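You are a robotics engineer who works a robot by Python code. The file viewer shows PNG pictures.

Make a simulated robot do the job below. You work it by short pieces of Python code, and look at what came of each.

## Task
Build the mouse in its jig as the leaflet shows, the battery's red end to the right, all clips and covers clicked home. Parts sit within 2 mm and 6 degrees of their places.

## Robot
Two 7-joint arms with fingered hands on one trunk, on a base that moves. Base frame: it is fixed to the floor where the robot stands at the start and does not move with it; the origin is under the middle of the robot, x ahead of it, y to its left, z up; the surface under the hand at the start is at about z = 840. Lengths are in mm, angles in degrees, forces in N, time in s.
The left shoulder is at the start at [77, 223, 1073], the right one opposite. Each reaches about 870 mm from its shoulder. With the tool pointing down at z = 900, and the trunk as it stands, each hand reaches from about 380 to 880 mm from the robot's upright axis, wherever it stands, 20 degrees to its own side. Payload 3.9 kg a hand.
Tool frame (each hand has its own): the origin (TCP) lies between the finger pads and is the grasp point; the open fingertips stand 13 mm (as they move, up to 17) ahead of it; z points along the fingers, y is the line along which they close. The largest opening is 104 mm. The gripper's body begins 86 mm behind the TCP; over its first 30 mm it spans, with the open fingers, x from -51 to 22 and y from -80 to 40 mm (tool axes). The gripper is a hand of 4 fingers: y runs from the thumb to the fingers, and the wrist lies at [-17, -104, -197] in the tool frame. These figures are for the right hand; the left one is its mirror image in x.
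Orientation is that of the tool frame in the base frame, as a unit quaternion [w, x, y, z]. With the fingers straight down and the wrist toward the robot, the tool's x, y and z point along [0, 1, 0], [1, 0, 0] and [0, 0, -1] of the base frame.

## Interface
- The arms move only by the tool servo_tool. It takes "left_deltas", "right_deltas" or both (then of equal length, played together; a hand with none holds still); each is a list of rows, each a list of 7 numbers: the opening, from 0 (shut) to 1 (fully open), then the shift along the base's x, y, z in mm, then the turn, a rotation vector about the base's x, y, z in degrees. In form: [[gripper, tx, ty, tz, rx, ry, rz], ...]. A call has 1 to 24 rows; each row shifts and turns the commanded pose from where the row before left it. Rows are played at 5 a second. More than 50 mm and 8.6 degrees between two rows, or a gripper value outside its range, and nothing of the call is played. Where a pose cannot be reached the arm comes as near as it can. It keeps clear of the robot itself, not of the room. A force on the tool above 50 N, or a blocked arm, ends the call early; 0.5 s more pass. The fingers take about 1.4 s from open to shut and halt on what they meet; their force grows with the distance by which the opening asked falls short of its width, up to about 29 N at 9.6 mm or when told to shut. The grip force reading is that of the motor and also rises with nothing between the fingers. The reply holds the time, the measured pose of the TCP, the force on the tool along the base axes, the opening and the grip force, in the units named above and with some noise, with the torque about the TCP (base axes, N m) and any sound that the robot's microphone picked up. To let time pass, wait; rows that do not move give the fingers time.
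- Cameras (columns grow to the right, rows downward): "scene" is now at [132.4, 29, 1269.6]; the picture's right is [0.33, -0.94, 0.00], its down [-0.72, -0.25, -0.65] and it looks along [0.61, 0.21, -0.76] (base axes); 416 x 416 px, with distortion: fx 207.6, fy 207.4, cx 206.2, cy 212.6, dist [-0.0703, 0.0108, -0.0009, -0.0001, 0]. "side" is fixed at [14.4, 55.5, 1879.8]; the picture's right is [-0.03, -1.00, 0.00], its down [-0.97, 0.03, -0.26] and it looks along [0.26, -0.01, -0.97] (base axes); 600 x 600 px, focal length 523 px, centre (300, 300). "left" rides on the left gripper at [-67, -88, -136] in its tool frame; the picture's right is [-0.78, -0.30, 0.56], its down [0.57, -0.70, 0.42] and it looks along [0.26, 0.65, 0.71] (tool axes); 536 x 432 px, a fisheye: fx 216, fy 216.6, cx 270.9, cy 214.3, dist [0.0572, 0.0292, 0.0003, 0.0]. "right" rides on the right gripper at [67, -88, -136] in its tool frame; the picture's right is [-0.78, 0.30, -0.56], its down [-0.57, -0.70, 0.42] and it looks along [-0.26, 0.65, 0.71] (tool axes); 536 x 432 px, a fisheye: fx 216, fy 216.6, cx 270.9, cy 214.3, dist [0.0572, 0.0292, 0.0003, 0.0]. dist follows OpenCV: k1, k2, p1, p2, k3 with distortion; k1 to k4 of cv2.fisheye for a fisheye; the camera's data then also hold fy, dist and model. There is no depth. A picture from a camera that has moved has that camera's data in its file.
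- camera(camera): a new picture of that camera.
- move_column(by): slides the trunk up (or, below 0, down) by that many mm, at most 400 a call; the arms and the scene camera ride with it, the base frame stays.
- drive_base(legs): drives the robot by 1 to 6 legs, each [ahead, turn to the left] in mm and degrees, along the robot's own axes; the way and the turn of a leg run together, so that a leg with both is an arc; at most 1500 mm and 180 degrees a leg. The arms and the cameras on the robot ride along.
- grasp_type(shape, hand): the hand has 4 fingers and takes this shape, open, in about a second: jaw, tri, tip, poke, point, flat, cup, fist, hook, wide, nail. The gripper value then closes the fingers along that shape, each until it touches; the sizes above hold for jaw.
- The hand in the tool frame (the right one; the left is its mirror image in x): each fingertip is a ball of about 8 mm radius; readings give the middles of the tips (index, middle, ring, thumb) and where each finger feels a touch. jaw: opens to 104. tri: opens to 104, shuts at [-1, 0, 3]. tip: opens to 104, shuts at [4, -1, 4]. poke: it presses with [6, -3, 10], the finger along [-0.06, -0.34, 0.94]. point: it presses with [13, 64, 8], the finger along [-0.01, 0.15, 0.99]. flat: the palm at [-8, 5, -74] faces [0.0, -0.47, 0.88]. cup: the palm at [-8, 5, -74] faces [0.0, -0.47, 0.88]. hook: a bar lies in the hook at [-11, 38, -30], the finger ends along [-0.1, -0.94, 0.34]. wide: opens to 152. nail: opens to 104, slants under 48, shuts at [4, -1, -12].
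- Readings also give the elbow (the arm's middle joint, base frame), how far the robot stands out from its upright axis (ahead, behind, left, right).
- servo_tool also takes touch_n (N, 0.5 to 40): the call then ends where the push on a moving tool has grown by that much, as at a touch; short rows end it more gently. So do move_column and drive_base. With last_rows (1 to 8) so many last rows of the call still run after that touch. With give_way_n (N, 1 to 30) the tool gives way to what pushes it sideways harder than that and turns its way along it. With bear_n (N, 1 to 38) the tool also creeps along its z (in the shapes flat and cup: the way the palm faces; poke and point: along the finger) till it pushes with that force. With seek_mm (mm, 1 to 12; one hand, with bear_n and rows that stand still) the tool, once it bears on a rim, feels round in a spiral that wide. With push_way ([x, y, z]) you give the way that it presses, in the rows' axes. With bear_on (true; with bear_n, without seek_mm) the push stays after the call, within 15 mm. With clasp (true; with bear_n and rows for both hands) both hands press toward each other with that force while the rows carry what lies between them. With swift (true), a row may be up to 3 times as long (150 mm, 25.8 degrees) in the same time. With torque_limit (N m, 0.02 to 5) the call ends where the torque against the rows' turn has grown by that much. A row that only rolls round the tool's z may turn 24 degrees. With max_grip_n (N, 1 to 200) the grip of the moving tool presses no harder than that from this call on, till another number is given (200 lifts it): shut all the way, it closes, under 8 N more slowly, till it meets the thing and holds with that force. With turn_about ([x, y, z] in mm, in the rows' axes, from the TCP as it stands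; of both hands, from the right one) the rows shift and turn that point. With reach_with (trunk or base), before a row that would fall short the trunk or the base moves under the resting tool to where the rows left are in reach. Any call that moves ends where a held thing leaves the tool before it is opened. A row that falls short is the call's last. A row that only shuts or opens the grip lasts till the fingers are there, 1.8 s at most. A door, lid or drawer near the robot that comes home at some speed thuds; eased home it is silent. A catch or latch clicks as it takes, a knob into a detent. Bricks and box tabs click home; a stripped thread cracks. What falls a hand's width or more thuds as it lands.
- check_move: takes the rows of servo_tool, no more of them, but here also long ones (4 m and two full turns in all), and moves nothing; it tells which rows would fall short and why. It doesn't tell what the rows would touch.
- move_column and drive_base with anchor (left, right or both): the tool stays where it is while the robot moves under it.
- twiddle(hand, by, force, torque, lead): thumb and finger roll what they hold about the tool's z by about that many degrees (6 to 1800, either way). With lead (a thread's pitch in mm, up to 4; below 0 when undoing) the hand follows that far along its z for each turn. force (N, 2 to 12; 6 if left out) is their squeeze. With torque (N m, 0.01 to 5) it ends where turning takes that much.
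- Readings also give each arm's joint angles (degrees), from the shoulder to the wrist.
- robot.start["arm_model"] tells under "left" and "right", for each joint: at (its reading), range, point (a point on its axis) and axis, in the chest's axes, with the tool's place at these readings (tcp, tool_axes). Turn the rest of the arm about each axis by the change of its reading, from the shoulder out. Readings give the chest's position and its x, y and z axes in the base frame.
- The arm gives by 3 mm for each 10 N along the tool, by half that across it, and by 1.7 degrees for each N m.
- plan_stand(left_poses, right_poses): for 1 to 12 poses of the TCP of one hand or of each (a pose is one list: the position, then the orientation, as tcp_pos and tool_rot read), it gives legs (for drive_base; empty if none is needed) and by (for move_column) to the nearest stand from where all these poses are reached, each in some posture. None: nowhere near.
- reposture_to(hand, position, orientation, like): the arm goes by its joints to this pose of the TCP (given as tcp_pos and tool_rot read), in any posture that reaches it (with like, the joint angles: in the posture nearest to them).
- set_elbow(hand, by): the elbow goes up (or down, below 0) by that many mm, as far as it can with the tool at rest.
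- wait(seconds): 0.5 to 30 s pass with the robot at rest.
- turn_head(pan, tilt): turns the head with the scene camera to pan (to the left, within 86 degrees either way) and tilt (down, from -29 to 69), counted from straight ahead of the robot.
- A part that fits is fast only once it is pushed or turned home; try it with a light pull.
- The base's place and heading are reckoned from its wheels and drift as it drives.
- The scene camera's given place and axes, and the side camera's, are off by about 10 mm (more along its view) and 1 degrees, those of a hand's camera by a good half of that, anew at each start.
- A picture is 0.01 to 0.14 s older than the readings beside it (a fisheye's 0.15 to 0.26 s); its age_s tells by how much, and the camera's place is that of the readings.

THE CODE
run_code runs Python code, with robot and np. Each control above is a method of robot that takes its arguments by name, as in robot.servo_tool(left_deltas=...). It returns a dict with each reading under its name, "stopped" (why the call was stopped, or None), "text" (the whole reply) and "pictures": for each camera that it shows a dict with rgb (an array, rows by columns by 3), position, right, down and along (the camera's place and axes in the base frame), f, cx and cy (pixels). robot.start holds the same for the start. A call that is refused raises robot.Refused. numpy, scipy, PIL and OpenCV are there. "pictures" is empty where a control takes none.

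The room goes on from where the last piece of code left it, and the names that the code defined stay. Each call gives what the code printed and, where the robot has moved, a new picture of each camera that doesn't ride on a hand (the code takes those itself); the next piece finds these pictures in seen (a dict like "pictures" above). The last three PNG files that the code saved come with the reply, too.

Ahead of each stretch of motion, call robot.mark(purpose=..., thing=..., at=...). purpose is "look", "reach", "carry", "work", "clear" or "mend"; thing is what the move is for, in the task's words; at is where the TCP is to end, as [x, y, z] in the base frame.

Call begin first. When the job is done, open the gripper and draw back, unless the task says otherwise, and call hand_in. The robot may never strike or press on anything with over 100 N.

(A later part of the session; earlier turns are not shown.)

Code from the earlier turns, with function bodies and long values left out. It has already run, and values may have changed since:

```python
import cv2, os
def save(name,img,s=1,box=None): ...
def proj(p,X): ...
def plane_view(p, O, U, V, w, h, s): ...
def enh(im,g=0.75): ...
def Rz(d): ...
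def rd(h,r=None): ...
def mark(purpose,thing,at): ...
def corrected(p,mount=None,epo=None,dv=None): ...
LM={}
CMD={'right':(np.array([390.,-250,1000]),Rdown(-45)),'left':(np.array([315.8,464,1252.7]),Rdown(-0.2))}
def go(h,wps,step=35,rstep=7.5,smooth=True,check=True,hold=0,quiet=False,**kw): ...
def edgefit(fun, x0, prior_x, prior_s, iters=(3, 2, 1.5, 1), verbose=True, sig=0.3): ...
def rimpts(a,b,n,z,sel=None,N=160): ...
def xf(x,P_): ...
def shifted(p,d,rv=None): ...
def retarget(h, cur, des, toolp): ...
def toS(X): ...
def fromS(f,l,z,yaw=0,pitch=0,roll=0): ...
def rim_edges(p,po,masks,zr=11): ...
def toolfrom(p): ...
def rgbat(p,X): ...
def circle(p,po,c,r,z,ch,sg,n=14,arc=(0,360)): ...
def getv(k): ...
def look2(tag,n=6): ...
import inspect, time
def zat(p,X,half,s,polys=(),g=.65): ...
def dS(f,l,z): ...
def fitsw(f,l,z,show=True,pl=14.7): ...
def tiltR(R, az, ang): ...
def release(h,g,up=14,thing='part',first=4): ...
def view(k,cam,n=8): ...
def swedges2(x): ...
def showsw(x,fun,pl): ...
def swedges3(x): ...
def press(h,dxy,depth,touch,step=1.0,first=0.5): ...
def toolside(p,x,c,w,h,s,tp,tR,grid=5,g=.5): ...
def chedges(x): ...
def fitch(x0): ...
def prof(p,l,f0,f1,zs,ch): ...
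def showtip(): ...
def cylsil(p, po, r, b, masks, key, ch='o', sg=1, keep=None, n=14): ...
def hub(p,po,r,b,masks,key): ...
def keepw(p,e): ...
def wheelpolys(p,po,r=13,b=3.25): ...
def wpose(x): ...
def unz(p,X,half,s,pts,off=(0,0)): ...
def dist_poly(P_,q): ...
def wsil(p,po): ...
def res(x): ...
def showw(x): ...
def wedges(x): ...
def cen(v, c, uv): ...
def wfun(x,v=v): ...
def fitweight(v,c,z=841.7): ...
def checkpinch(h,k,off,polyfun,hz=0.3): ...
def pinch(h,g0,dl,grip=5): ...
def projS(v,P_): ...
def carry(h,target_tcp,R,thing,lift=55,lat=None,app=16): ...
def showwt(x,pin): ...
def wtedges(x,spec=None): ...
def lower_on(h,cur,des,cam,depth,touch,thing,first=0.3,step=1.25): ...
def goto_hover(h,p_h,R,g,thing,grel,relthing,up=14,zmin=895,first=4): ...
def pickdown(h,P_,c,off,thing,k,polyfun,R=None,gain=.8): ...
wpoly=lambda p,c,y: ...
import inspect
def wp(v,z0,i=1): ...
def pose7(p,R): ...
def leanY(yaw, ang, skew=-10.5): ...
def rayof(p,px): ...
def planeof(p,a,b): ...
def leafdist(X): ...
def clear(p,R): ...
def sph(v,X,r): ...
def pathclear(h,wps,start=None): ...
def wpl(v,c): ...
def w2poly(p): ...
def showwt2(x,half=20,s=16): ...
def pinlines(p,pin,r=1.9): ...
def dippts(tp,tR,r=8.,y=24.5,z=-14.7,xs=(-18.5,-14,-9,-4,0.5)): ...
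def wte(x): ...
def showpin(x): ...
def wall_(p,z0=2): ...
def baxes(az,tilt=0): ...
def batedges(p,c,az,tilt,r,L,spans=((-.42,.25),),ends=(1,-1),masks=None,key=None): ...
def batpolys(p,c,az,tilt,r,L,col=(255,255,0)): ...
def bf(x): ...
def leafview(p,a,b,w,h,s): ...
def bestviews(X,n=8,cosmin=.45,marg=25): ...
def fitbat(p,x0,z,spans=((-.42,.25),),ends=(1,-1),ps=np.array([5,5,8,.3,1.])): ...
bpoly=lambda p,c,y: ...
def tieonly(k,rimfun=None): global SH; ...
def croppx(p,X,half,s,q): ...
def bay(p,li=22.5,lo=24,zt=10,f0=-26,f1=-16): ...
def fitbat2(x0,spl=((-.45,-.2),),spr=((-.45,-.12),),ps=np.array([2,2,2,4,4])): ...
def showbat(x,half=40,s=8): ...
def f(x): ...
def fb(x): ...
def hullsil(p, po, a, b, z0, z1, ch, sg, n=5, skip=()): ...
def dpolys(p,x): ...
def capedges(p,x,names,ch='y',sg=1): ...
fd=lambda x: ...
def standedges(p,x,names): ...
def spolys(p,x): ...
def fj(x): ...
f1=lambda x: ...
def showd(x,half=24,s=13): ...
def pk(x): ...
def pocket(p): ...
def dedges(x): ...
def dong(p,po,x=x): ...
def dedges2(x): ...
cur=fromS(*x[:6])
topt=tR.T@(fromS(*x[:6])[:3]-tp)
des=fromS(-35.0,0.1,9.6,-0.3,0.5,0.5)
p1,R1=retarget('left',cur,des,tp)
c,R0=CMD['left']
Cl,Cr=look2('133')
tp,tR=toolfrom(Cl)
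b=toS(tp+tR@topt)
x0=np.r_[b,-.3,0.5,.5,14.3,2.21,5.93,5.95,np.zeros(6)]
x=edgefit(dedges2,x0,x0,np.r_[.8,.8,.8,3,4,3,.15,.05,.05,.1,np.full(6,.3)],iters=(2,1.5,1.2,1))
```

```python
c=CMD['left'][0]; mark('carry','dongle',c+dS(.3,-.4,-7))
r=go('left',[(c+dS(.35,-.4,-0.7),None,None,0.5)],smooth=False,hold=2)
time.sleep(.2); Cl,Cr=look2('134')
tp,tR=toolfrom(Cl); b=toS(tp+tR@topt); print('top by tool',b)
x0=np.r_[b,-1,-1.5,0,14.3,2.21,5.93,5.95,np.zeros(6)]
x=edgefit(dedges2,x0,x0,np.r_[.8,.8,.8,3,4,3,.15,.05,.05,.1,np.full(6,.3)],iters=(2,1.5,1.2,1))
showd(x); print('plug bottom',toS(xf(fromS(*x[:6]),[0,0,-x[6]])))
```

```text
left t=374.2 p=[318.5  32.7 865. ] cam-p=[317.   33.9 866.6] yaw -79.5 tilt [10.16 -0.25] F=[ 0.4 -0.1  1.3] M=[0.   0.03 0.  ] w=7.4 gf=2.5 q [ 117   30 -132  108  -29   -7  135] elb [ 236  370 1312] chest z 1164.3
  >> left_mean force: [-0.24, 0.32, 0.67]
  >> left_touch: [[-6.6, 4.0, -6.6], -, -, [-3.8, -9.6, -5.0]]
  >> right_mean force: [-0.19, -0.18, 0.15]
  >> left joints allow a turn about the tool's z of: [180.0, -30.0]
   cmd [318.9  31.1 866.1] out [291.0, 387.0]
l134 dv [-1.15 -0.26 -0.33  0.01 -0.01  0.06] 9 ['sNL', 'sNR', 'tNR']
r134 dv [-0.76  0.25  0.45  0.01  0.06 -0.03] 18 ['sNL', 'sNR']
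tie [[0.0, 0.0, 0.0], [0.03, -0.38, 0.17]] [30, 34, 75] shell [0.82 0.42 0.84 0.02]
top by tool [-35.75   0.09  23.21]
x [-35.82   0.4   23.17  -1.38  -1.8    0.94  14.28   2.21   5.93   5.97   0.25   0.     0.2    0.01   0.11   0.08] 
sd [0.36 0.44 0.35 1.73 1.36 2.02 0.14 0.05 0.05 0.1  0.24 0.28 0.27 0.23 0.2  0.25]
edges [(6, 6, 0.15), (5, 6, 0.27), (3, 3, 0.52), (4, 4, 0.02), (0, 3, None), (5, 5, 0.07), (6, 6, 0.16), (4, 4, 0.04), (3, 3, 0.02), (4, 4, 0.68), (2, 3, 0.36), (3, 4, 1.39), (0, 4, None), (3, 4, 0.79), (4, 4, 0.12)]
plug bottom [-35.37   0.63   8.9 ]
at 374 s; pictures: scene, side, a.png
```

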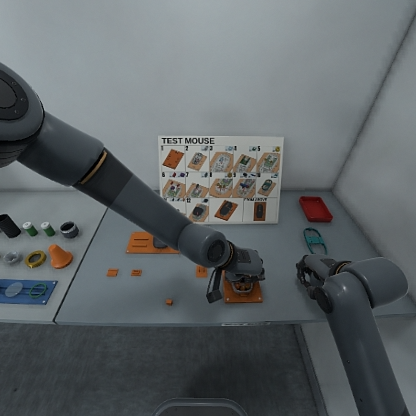

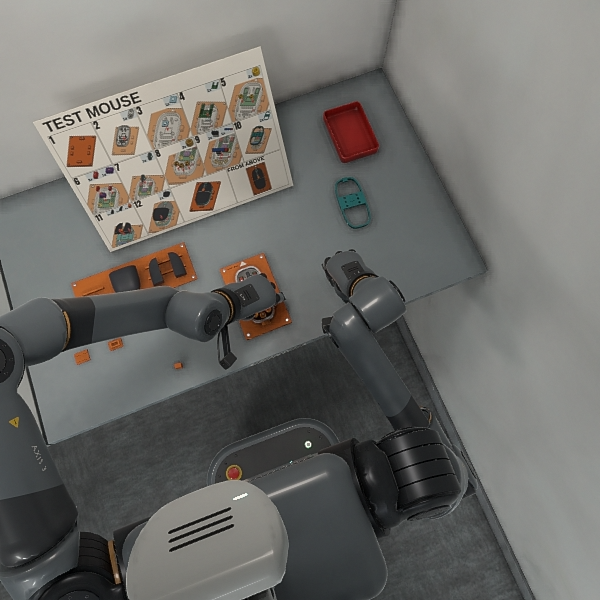

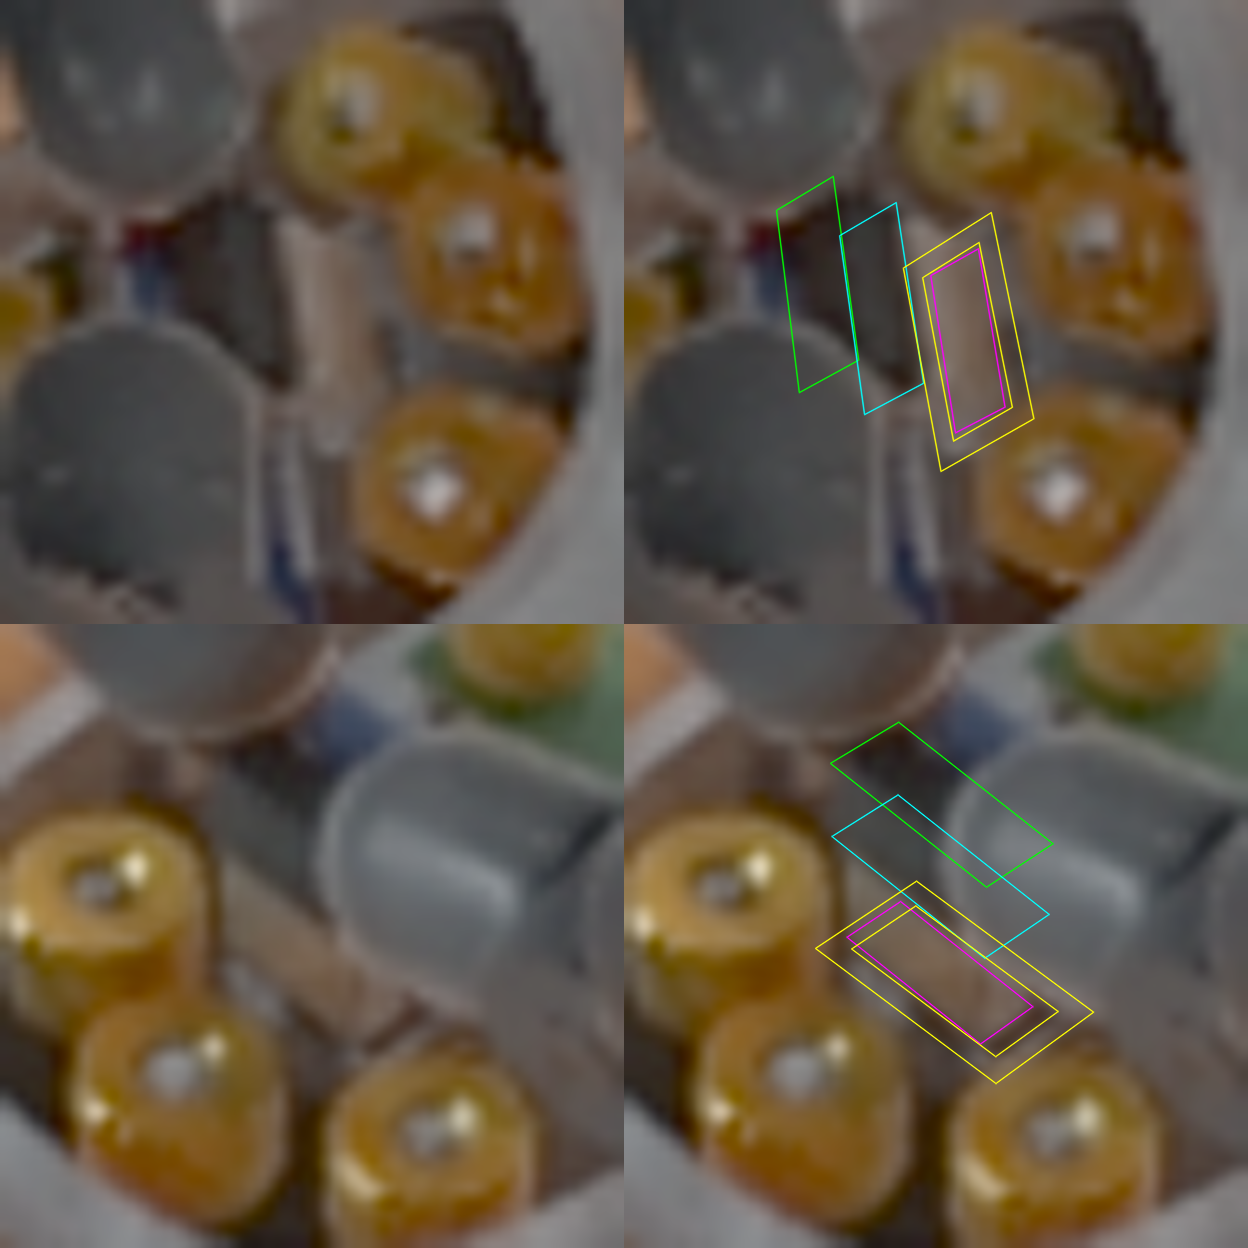

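```python
c=CMD['left'][0]
r=go('left',[(c+[0,0,0.8],None,None,1),(c+dS(.45,-.7,0.8),None,None,1),(c+dS(.45,-.7,0.3),None,None,1)],smooth=False,hold=2)
time.sleep(.2); Cl,Cr=look2('135')
tp,tR=toolfrom(Cl); b=toS(tp+tR@topt); print('top by tool',b)
x0=np.r_[b,-1,-1.5,0,14.3,2.21,5.93,5.95,np.zeros(6)]
x=edgefit(dedges2,x0,x0,np.r_[.8,.8,.8,3,4,3,.15,.05,.05,.1,np.full(6,.3)],iters=(2,1.5,1.2,1))
showd(x); print('plug bottom',toS(xf(fromS(*x[:6]),[0,0,-x[6]])))
```

```text
left t=375.3 p=[317.8  31.8 865.9] cam-p=[318.8  32.4 865.8] yaw -79.4 tilt [10.05 -0.35] F=[-0.6  0.   0.8] M=[-0.01  0.    0.01] w=7.3 gf=3.0 q [ 117   30 -132  107  -29   -7  135] elb [ 235  370 1311] chest z 1164.3
  >> left_mean force: [-0.06, -0.17, -0.14]
  >> left_touch: [[-6.3, 3.9, -6.8], -, -, [-4.2, -10.1, -4.8]]
  >> right_mean force: [-0.48, 0.13, 0.31]
  >> left joints allow a turn about the tool's z of: [180.0, -30.0]
   cmd [319.3  30.4 866.4] out [291.0, 387.0]
l135 dv [-2.09 -0.1   0.94  0.03 -0.05 -0.02] 9 ['sNL', 'sNR', 'tNR']
r135 dv [-0.67  0.35  0.45  0.01  0.07 -0.03] 18 ['sNL', 'sNR']
tie [[-0.41, 0.6, -0.82], [0.04, -0.18, 0.12]] [6, 9, 31, 32, 72] shell [1.   0.21 0.84 0.06]
top by tool [-35.44  -0.91  22.84]
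x [-34.95  -0.92  22.87  -1.02  -0.86   0.05  14.29   2.21   5.94   5.99   0.38  -0.01   0.31  -0.09   0.05  -0.07] 
sd [0.33 0.45 0.32 1.81 1.14 2.   0.14 0.05 0.05 0.09 0.24 0.19 0.25 0.23 0.23 0.25]
edges [(6, 6, 0.37), (6, 6, 0.22), (3, 3, 0.1), (4, 4, 0.01), (1, 3, 0.15), (5, 5, 0.05), (6, 6, 0.21), (4, 4, 0.09), (3, 3, 0.72), (4, 4, 0.43), (3, 3, 0.05), (4, 4, 0.88), (4, 4, 0.01), (3, 4, 0.41), (2, 4, 0.13)]
plug bottom [-34.74  -0.91   8.59]
at 375 s; pictures: scene, side, a.png
```

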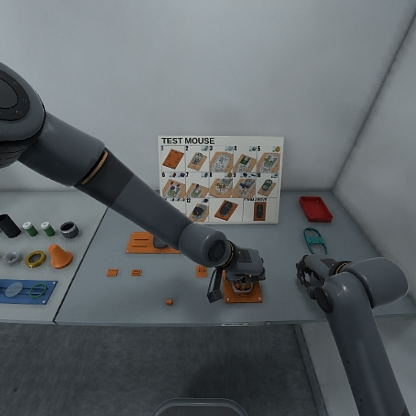

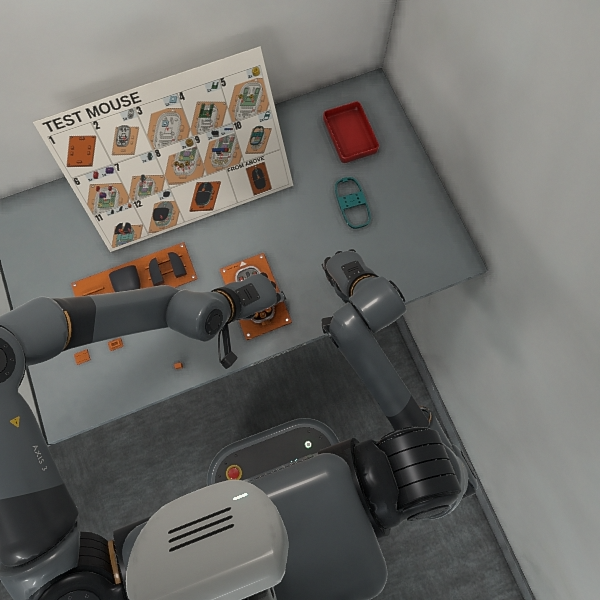

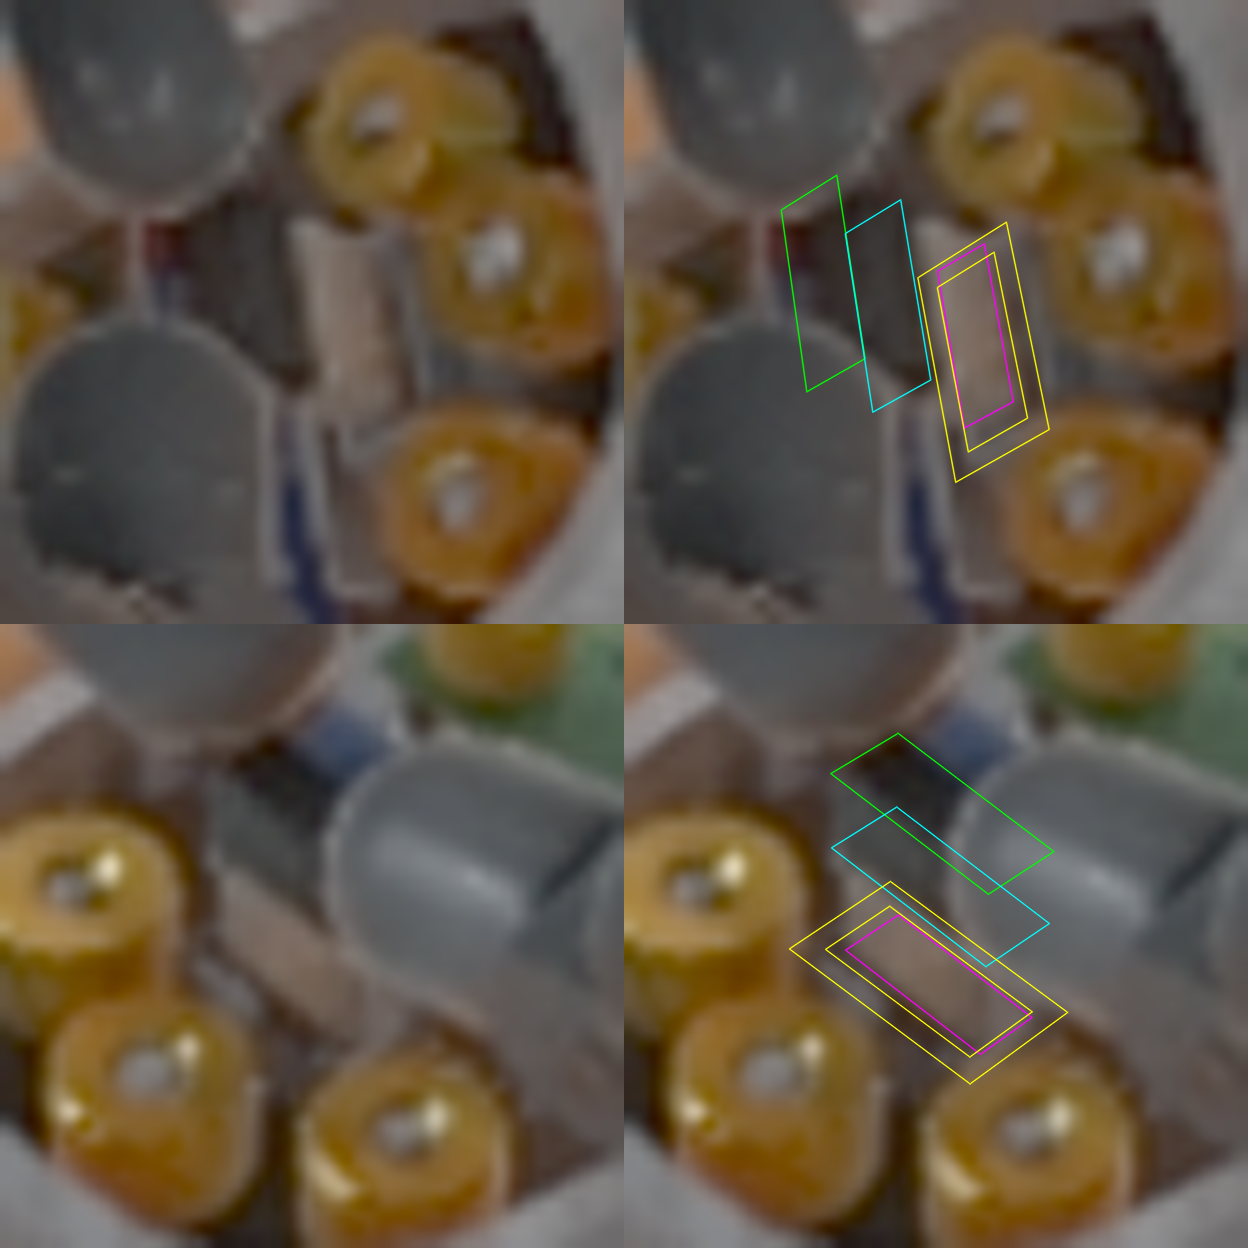

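```python
c=CMD['left'][0].copy(); z0=rd('left')[0][2]; mark('carry','dongle',c+dS(0,1,-6))
r=go('left',[(c+dS(0,.2,-0.4),None,None,1),(c+dS(0,1.1,-0.7),None,None,0.33),(c+dS(0,1.0,-8),None,None,0.9)],smooth=False,touch_n=2.5)
CMD['left']=(np.r_[(c+dS(0,1.0,0))[:2],rd('left')[0][2]],CMD['left'][1]); print('sank',rd('left')[0][2]-z0)
time.sleep(.2); Cl,Cr=look2('136')
tp,tR=toolfrom(Cl); b=toS(tp+tR@topt); print('top by tool',b)
x0=np.r_[b+[.3,0,0],-1,-1,0,14.3,2.21,5.93,5.95,np.zeros(6)]; x=x0.copy()
if b[2]>20.5: x=edgefit(dedges2,x0,x0,np.r_[.8,.8,.8,3,4,3,.15,.05,.05,.1,np.full(6,.3)],iters=(2,1.5,1.2,1))
showd(x); print('plug bottom',toS(xf(fromS(*x[:6]),[0,0,-x[6]])))
```

```text
left t=378.8 p=[318.4  32.1 859.4] cam-p=[318.   33.1 859.2] yaw -79.5 tilt [10.11 -0.28] F=[-0.2  0.4  0.2] M=[ 0.01 -0.01  0.02] w=7.3 gf=2.4 q [ 116   29 -132  107  -29   -8  134] elb [ 237  368 1304] chest z 1164.3
  >> left_touch: [[-6.2, 4.7, -7.3], -, -, [-3.8, -9.9, -5.0]]
  >> left joints allow a turn about the tool's z of: [180.0, -40.0]
  >> stopped in row 13 (left hand): the force on the tool changed by as much as was asked; the commanded pose now lies on the row's line, as far along as the tool got
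  STOPPED: stopped in row 13 (left hand): the force on the tool changed by as much as was asked; the commanded pose now lies on the row's line, as far along as the tool got
   cmd [318.4  32.1 859.4] out [290.0, 387.0]
sank -6.5
l136 dv [-1.29 -0.37  0.74  0.01 -0.04  0.07] 8 ['sNL', 'sNR', 'tNR']
r136 dv [-0.57  0.27  0.28  0.01  0.07 -0.02] 19 ['sNL', 'sNR']
tie [[0.0, 0.0, 0.0], [0.46, -0.64, 0.18]] [19, 29, 56] shell [ 0.78  0.53  0.84 -0.25]
top by tool [-35.08  -0.94  16.89]
plug bottom [-34.53  -0.94   2.59]
at 379 s; pictures: scene, side, a.png
```

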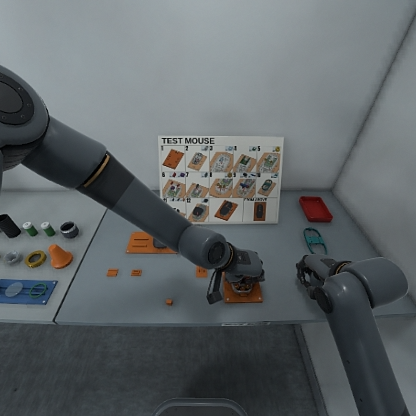

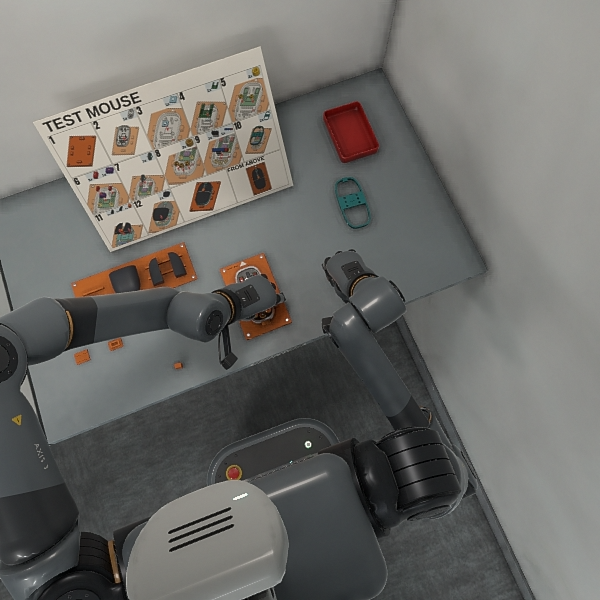

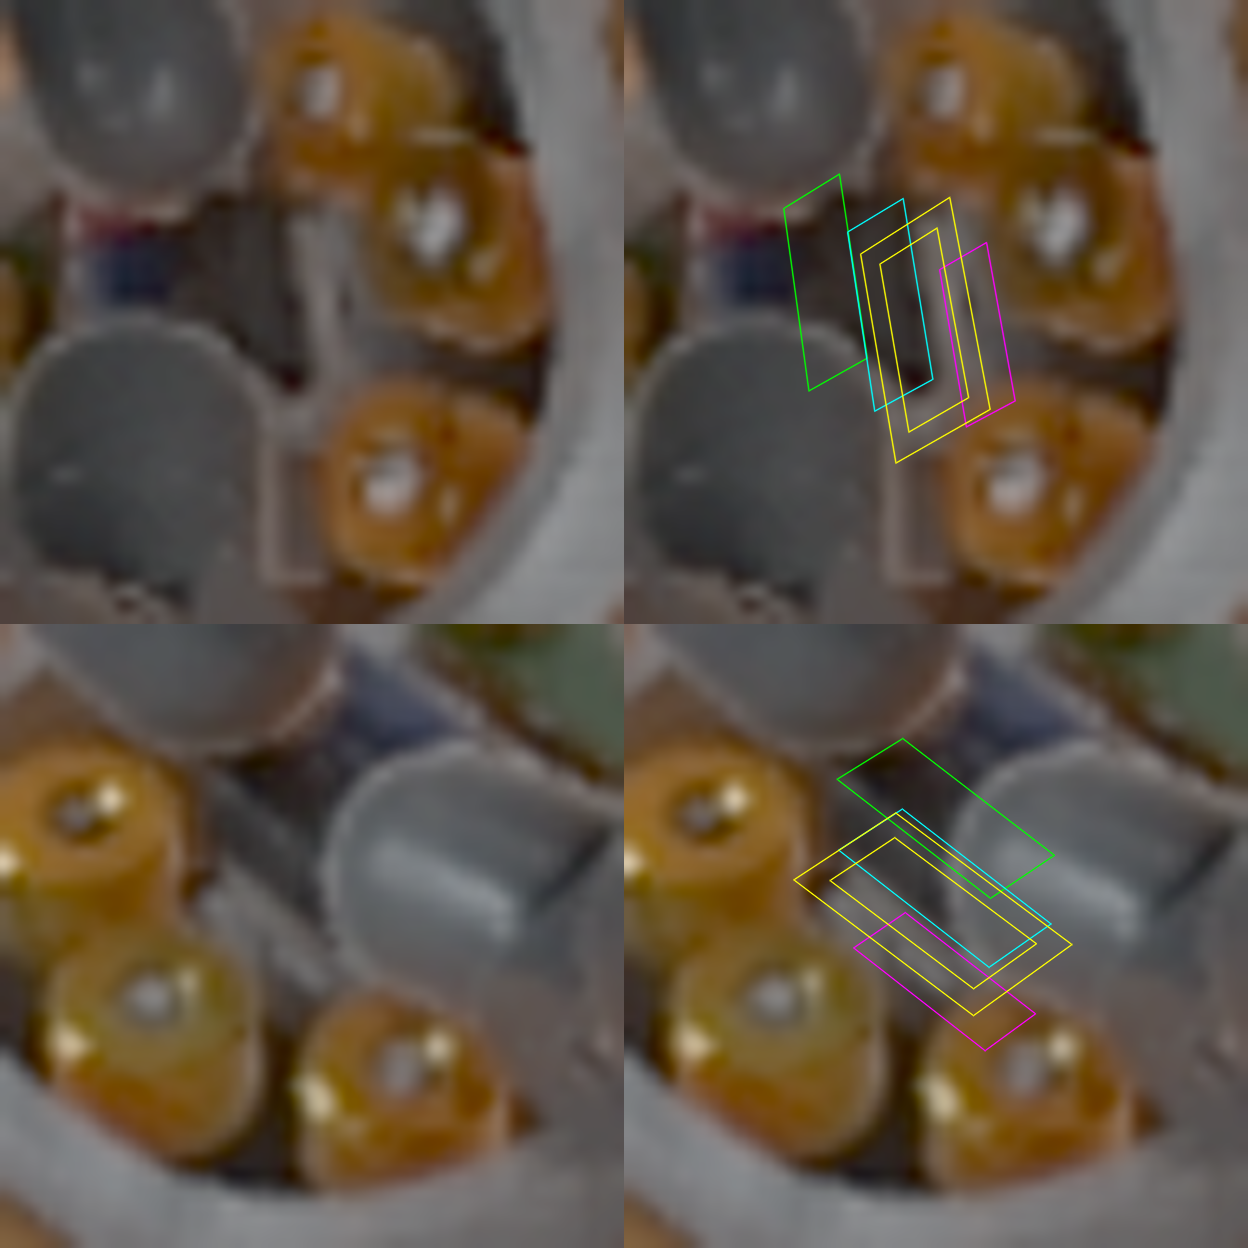

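```python
mark('work','dongle',CMD['left'][0]-[0,0,1])
r=press('left',(0,0),4,6.5,step=0.8,first=0.5); print(r['text'][-200:])
# the frame on the table, from stored views
Fc=np.array([472,-233,849.]); bvs=bestviews(Fc,8); print(bvs)
save('a.png',np.vstack([np.hstack([cv2.resize(zat(corrected(getv(k)),Fc,int(min(150,90*216/d_)),5),(660,660)) for d_,k,_ in bvs[i:i+2]]) for i in (0,2)]))
```

```text
left t=380.4 p=[316.3  32.9 858.5] cam-p=[316.7  33.5 858.5] yaw -79.3 tilt [10.1  -0.33] F=[-0.4  0.4  5.2] M=[ 0.    0.03 -0.01] w=7.6 gf=5.4 q [ 116   29 -132  107  -29   -8  134] elb [ 240  365 1306] chest z 1164.1
  >> left_touch: [[-5.7, 3.3, -7.7], -, -, [-2.0, -9.2, -7.1]]
  >> left joints allow a turn about the tool's z of: [180.0, -40.0]
   cmd [319.3  31.4 855.4] out [290.0, 387.0]
sank -0.9
.3]
stands out: [491.0, 237.0, 290.0, 387.0]
chest position: [-160.8, 102.3, 1164.1]
chest axes: [[0.9448, 0.3275, 0.0004], [-0.3275, 0.9448, -0.0001], [-0.0004, 0.0, 1.0]]
head pan, tilt: [0.0, 42.0]
[(135, 'r5', [462, -259, 981]), (165, 'r4', [461, -261, 1012]), (189, 'r34', [427, -115, 990]), (196, 'r2', [423, -277, 1034]), (234, 'r14', [560, -78, 1001]), (248, 'r115', [266, -154, 963]), (266, 'r113', [263, -156, 994]), (269, 'r54', [246, -318, 968])]
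at 380 s; pictures: scene, side, a.png
```

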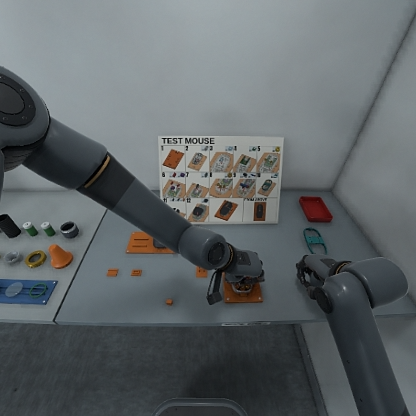

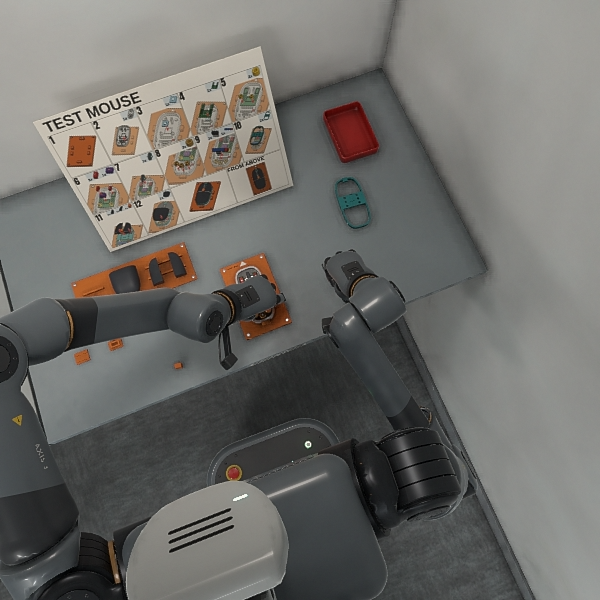

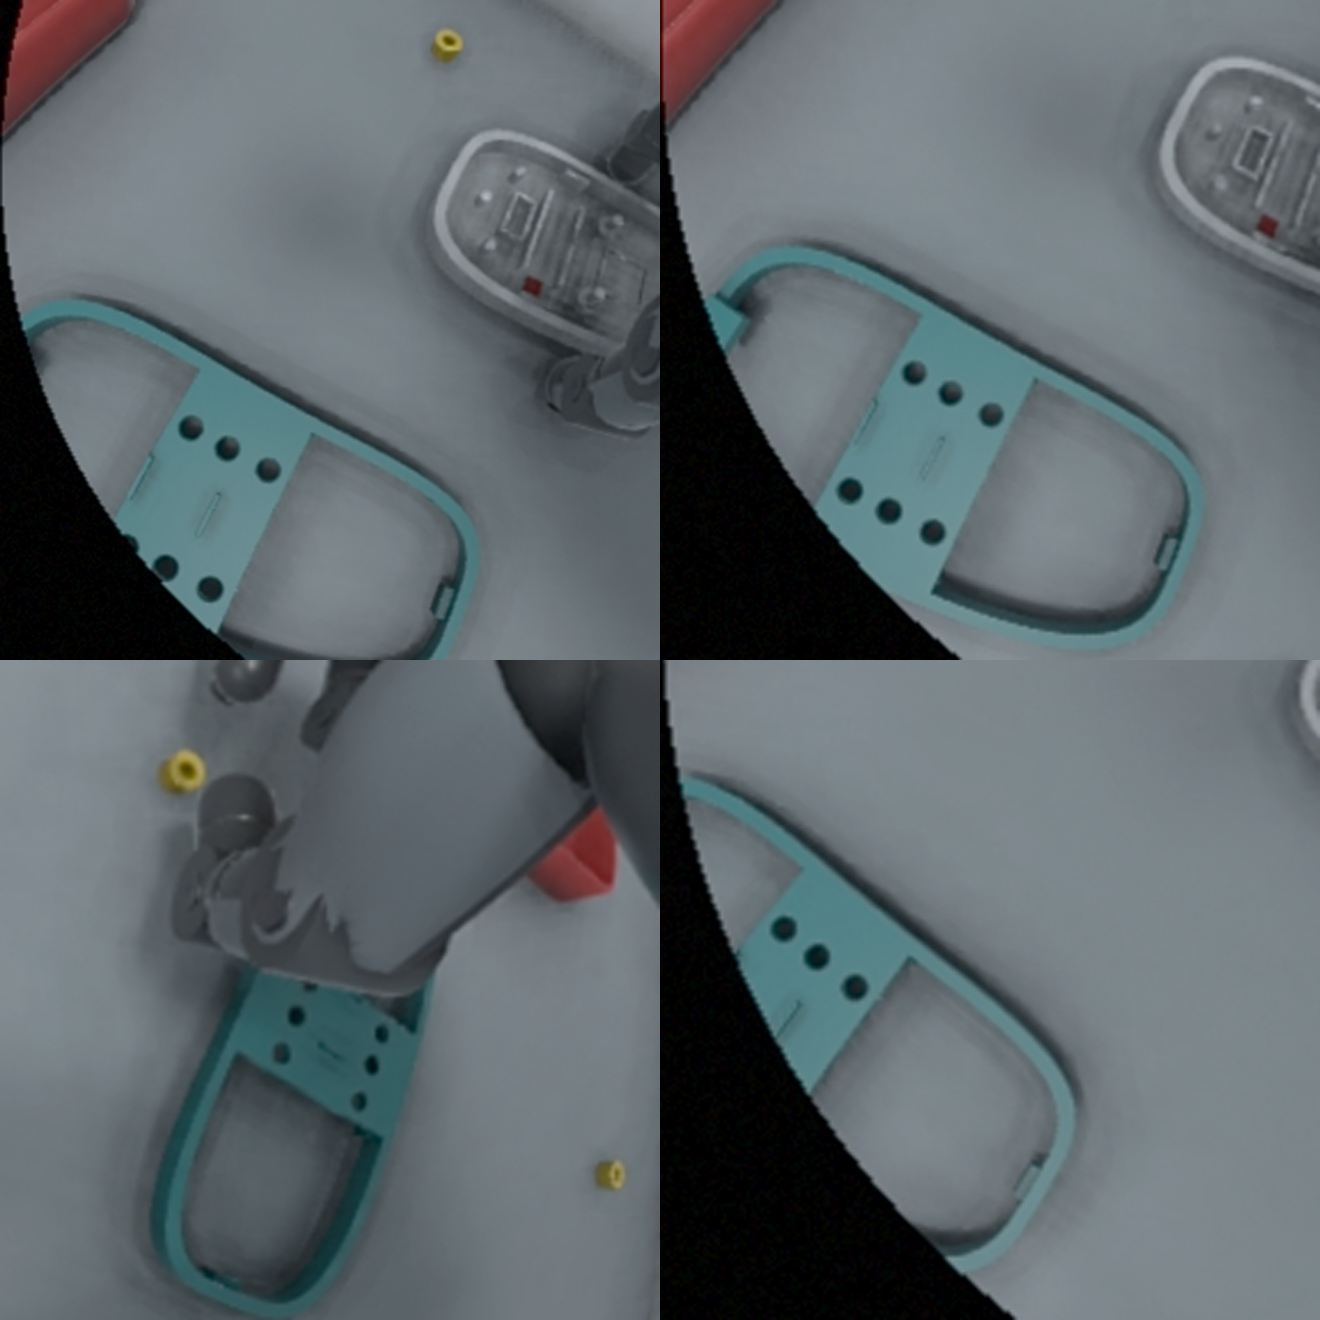

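```python
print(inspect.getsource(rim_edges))
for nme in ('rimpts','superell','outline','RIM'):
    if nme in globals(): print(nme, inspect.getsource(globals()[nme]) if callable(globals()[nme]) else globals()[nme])
print([ (k,np.round(l['X'],1).tolist()) for k,l in LM.items() if k[0]!='L'])
save('a.png',np.hstack([cv2.resize(zat(corrected(getv(k)),Fc,70,5,g=.55),(700,700)) for k in ('r14','r115')]))
save('b.png',np.hstack([cv2.resize(zat(corrected(getv(k)),Fc,70,5,g=.55),(700,700)) for k in ('l105','r54')]))
print(bestviews(Fc,30)[8:])
```

```text
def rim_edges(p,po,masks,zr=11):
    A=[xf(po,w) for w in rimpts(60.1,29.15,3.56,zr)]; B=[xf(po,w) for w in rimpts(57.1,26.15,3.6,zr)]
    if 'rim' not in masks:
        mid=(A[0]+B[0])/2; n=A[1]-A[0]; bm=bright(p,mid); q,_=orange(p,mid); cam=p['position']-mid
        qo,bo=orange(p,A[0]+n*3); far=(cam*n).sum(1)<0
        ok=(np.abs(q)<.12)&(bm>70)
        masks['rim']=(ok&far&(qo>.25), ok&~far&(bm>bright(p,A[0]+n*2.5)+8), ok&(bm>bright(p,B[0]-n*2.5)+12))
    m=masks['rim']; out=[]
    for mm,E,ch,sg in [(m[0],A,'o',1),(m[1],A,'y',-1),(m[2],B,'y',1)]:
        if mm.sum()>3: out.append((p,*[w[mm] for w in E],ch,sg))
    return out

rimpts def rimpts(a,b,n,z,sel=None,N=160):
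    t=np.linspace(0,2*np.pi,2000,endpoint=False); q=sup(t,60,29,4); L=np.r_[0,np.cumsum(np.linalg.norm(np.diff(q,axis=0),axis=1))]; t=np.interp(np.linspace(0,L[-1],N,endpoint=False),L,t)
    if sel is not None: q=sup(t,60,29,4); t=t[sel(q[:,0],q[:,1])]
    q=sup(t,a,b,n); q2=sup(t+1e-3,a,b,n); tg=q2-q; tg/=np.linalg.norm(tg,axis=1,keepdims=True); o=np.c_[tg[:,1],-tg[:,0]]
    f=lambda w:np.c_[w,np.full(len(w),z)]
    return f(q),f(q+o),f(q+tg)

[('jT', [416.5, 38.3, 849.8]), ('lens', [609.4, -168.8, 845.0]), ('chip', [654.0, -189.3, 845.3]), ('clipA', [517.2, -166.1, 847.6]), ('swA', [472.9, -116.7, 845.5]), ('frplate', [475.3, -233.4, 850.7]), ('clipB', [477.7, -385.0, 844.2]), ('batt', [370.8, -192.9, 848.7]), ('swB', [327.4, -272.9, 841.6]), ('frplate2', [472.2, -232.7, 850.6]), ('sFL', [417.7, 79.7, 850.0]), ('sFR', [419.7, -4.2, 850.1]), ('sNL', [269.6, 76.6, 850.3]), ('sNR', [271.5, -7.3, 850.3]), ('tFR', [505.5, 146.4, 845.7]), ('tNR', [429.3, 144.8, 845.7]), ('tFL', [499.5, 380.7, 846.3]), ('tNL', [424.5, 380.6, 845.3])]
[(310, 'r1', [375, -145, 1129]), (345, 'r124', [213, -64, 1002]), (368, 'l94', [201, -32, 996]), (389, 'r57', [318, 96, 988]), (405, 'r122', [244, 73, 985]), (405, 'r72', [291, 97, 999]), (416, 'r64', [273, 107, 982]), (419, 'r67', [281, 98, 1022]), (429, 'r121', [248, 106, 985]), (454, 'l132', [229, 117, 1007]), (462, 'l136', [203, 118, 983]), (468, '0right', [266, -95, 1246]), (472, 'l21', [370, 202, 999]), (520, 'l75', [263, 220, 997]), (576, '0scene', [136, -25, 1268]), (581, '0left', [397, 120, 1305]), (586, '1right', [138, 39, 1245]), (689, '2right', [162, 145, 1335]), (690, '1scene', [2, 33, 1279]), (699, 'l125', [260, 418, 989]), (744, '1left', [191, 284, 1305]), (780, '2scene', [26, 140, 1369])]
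at 380 s; pictures: a.png, b.png
```

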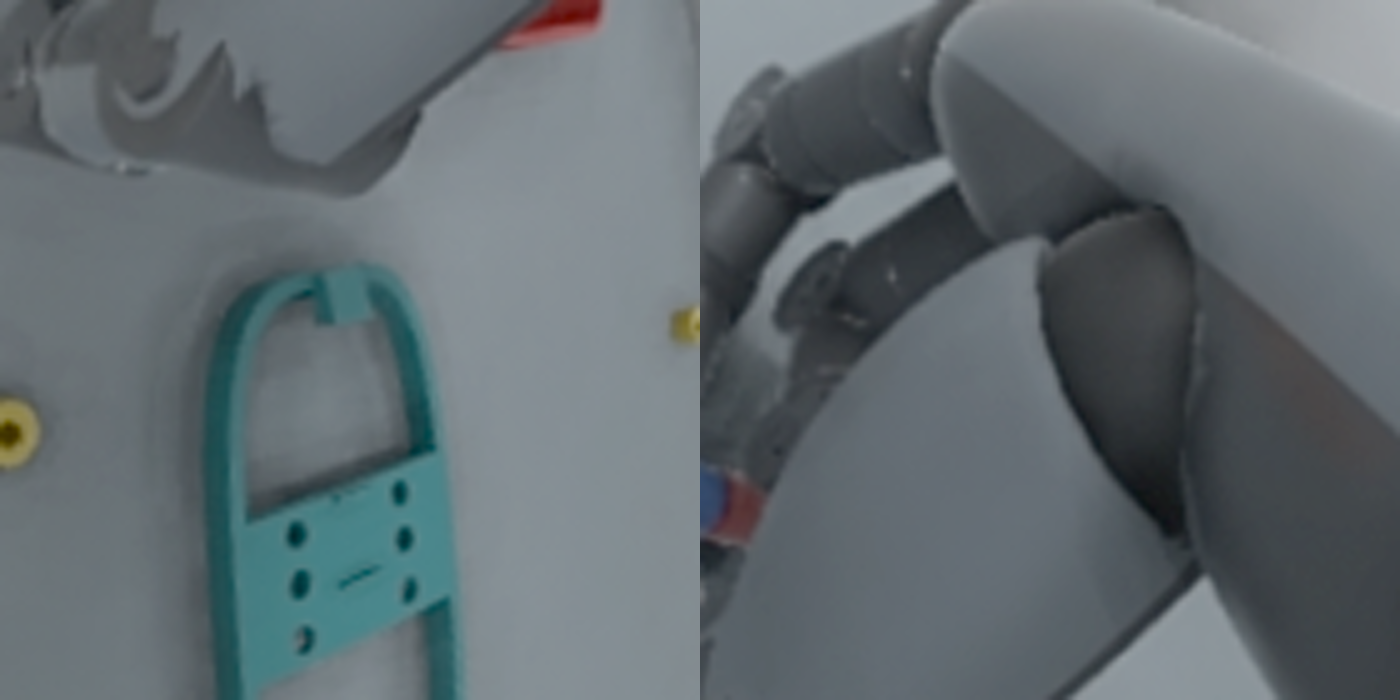

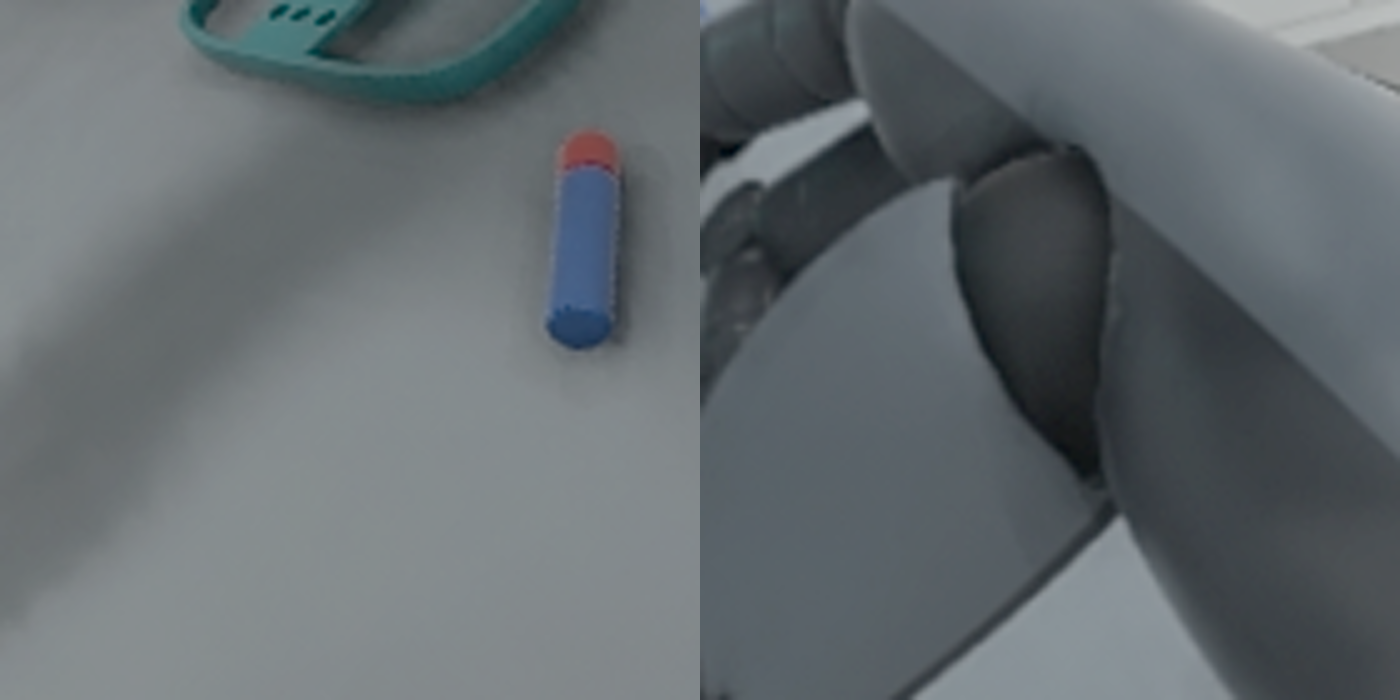

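```python
def teal(p,X):
    c=rgbat(p,X).astype(float); return ((c[:,1]+c[:,2])/2-c[:,0])/(c.mean(1)+5)
def inview(p,X,m=6):
    u=proj(p,X); d=X-p['position']; cs=d@p['along']/np.linalg.norm(d,axis=1)
    return (u[:,0]>m)&(u[:,0]<535-m)&(u[:,1]>m)&(u[:,1]<431-m)&(cs>0.45)
fv={k:corrected(getv(k)) for k in ('r4','r5','r34','r14','r2','r1')}
FR=np.array([470.5,-233,851,-1,0,0.])
ims=[]
for k in ('r4','r34','r14','r1'):
    im=plane_view(fv[k],FR[:3],-Rz(FR[3])[:,1],Rz(FR[3])[:,0],76,140,5); im=enh(im,.6).copy()
    q=rimpts(60.1,29.15,3.56,0)[0]; cv2.polylines(im,[np.round(np.c_[(38-q[:,1])*5,(70-q[:,0])*5]*16).astype(np.int32)],True,(255,0,0),1,cv2.LINE_AA,4); ims.append(im)
save('a.png',np.hstack(ims))
```

```text
at 380 s; pictures: a.png
```

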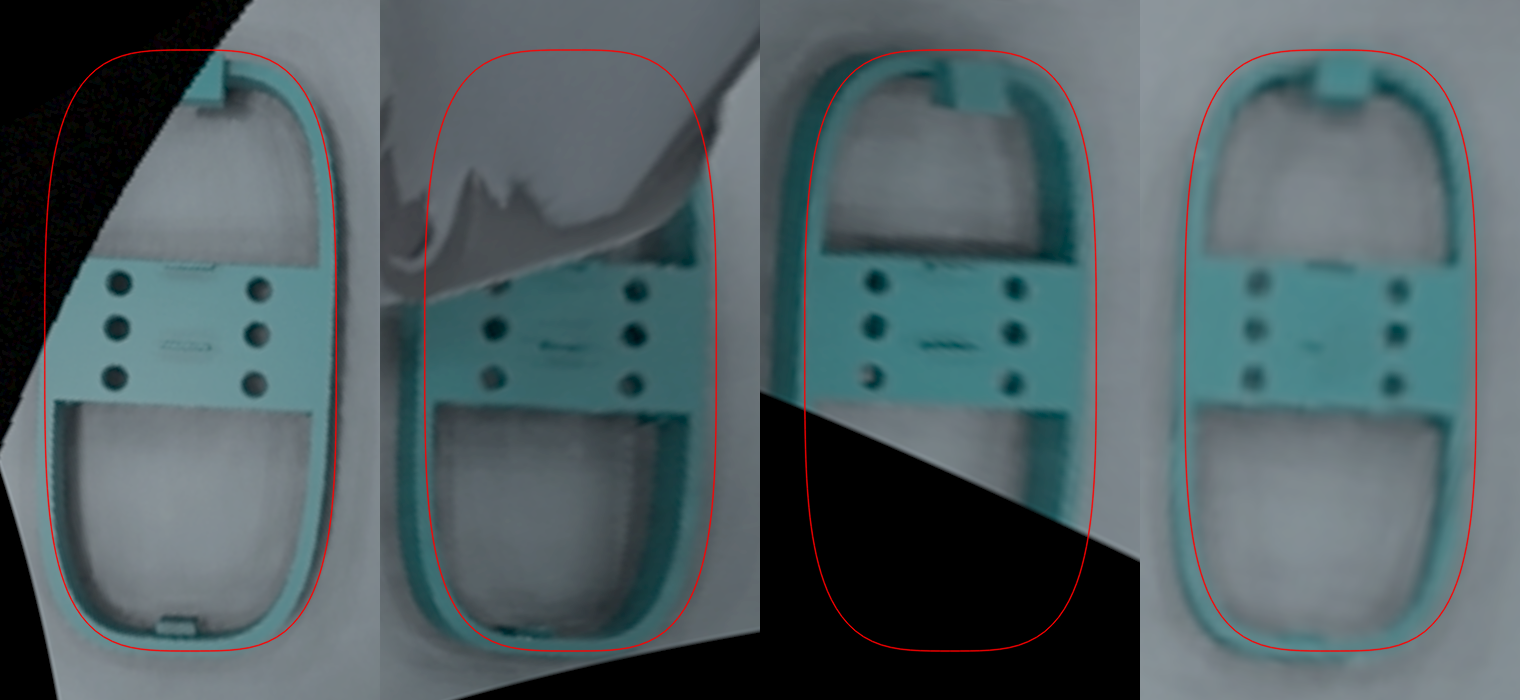

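```python
def frame_edges(p,po,g,masks,holes=True,tmin=.2):
    # po: centre of the top face; g: a,b,n,wall,h, plate f0,f1, hole l, hole f x3, hole r
    A=[xf(po,w) for w in rimpts(g[0],g[1],g[2],0)]; U=[xf(po,w) for w in rimpts(g[0],g[1],g[2],-g[4])]; B=[xf(po,w) for w in rimpts(g[0]-g[3],g[1]-g[3],g[2]+.04,0)]
    q=rimpts(g[0],g[1],g[2],0)[0]
    if 'A' not in masks:
        n=A[1]-A[0]; far=((p['position']-A[0])*n).sum(1)<0; mid=(A[0]+B[0])/2; ok=inview(p,A[0])&(teal(p,mid)>tmin)&~((q[:,0]>45)&(np.abs(q[:,1])<12))
        masks['A']=ok&far&(teal(p,A[0]+n*2.5)<.12); masks['U']=ok&~far&(teal(p,U[0]+n*2.5)<.15)&(teal(p,(U[0]+A[0])/2)>tmin)
        masks['B']=ok&~far&(teal(p,B[0]-n*2.5)<.15)&((q[:,0]>g[6]+2)|(q[:,0]<g[5]-2))&~((q[:,0]<-45)&(np.abs(q[:,1])<8))
        masks['H']=[(s_,j) for s_ in (1,-1) for j in range(3) if holes and inview(p,xf(po,np.array([[g[8+j],s_*g[7],0]])),10)[0] and teal(p,xf(po,np.array([[g[8+j]+a,s_*g[7]+b,0] for a,b in ((4,0),(-4,0),(0,4),(0,-4))]))).min()>tmin]
    out=[]
    for k,E in (('A',A),('U',U),('B',B)):
        m=masks[k]
        if m.sum()>3: out.append((p,*[w[m] for w in E],'t',-1 if k!='B' else 1))
    for s_,j in masks['H']: out.append(circle(p,po,(g[8+j],s_*g[7]),g[11],0,'t',1,8))
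    return out
g0=np.array([60.1,29.15,3.56,3,6.5,-11,18,14,13.5,4.5,-5.5,2.5]); ks=['r4','r5','r34','r14','r1']; ms={k:{} for k in ks}
def ff(x):
    po=np.r_[x[:4],0,0]; return sum([frame_edges(shifted(fv[k],x[16+3*i:19+3*i]),po,x[4:16],ms[k]) for i,k in enumerate(ks)],[])
x0=np.r_[469.7,-232,851,-3.3,g0,np.zeros(15)]; sg_=np.r_[2,2,1,2,.5,.4,.1,.4,2,.01,.01,.5,1,1,1,.3,np.full(15,.8)]
x=edgefit(ff,x0,x0,sg_,iters=(3,2),verbose=False); ms={k:{} for k in ks}; x=edgefit(ff,x,x0,sg_,iters=(1.5,1.2,1),verbose=False); print(np.round(x,2))
FR=np.r_[x[:4],0,0]; FG=x[4:16].copy()
def frpolys(p,po,g=None):
    g=FG if g is None else g; cl=lambda w:np.r_[w,w[:1]]
    out=[(proj(p,xf(po,cl(rimpts(g[0],g[1],g[2],z)[0]))),col) for z,col in ((0,(255,0,0)),(-g[4],(255,255,0)))]
    t=np.radians(np.arange(0,361,30))
    for s_ in (1,-1):
        for j in range(3): out.append((proj(p,xf(po,np.c_[g[8+j]+g[11]*np.cos(t),s_*g[7]+g[11]*np.sin(t),0*t])),(255,0,0)))
    return out
save('a.png',np.hstack([cv2.resize(zat(shifted(fv[k],x[16+3*i:19+3*i]),FR[:3]-[10,0,0],75,5,frpolys(shifted(fv[k],x[16+3*i:19+3*i]),FR),g=.55),(750,750)) for i,k in enumerate(ks) if k in ('r34','r14')]))
```

```text
[ 469.51 -232.03  850.7    -3.82   60.18   29.04    3.58    3.      6.    -11.     18.     14.01   13.57    4.61   -5.32    2.27   -0.09    0.17   -0.2     0.12   -0.03   -0.04   -0.01   -0.07
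    0.08   -0.09    0.02    0.26    0.11   -0.09    0.09]
at 380 s; pictures: a.png
```

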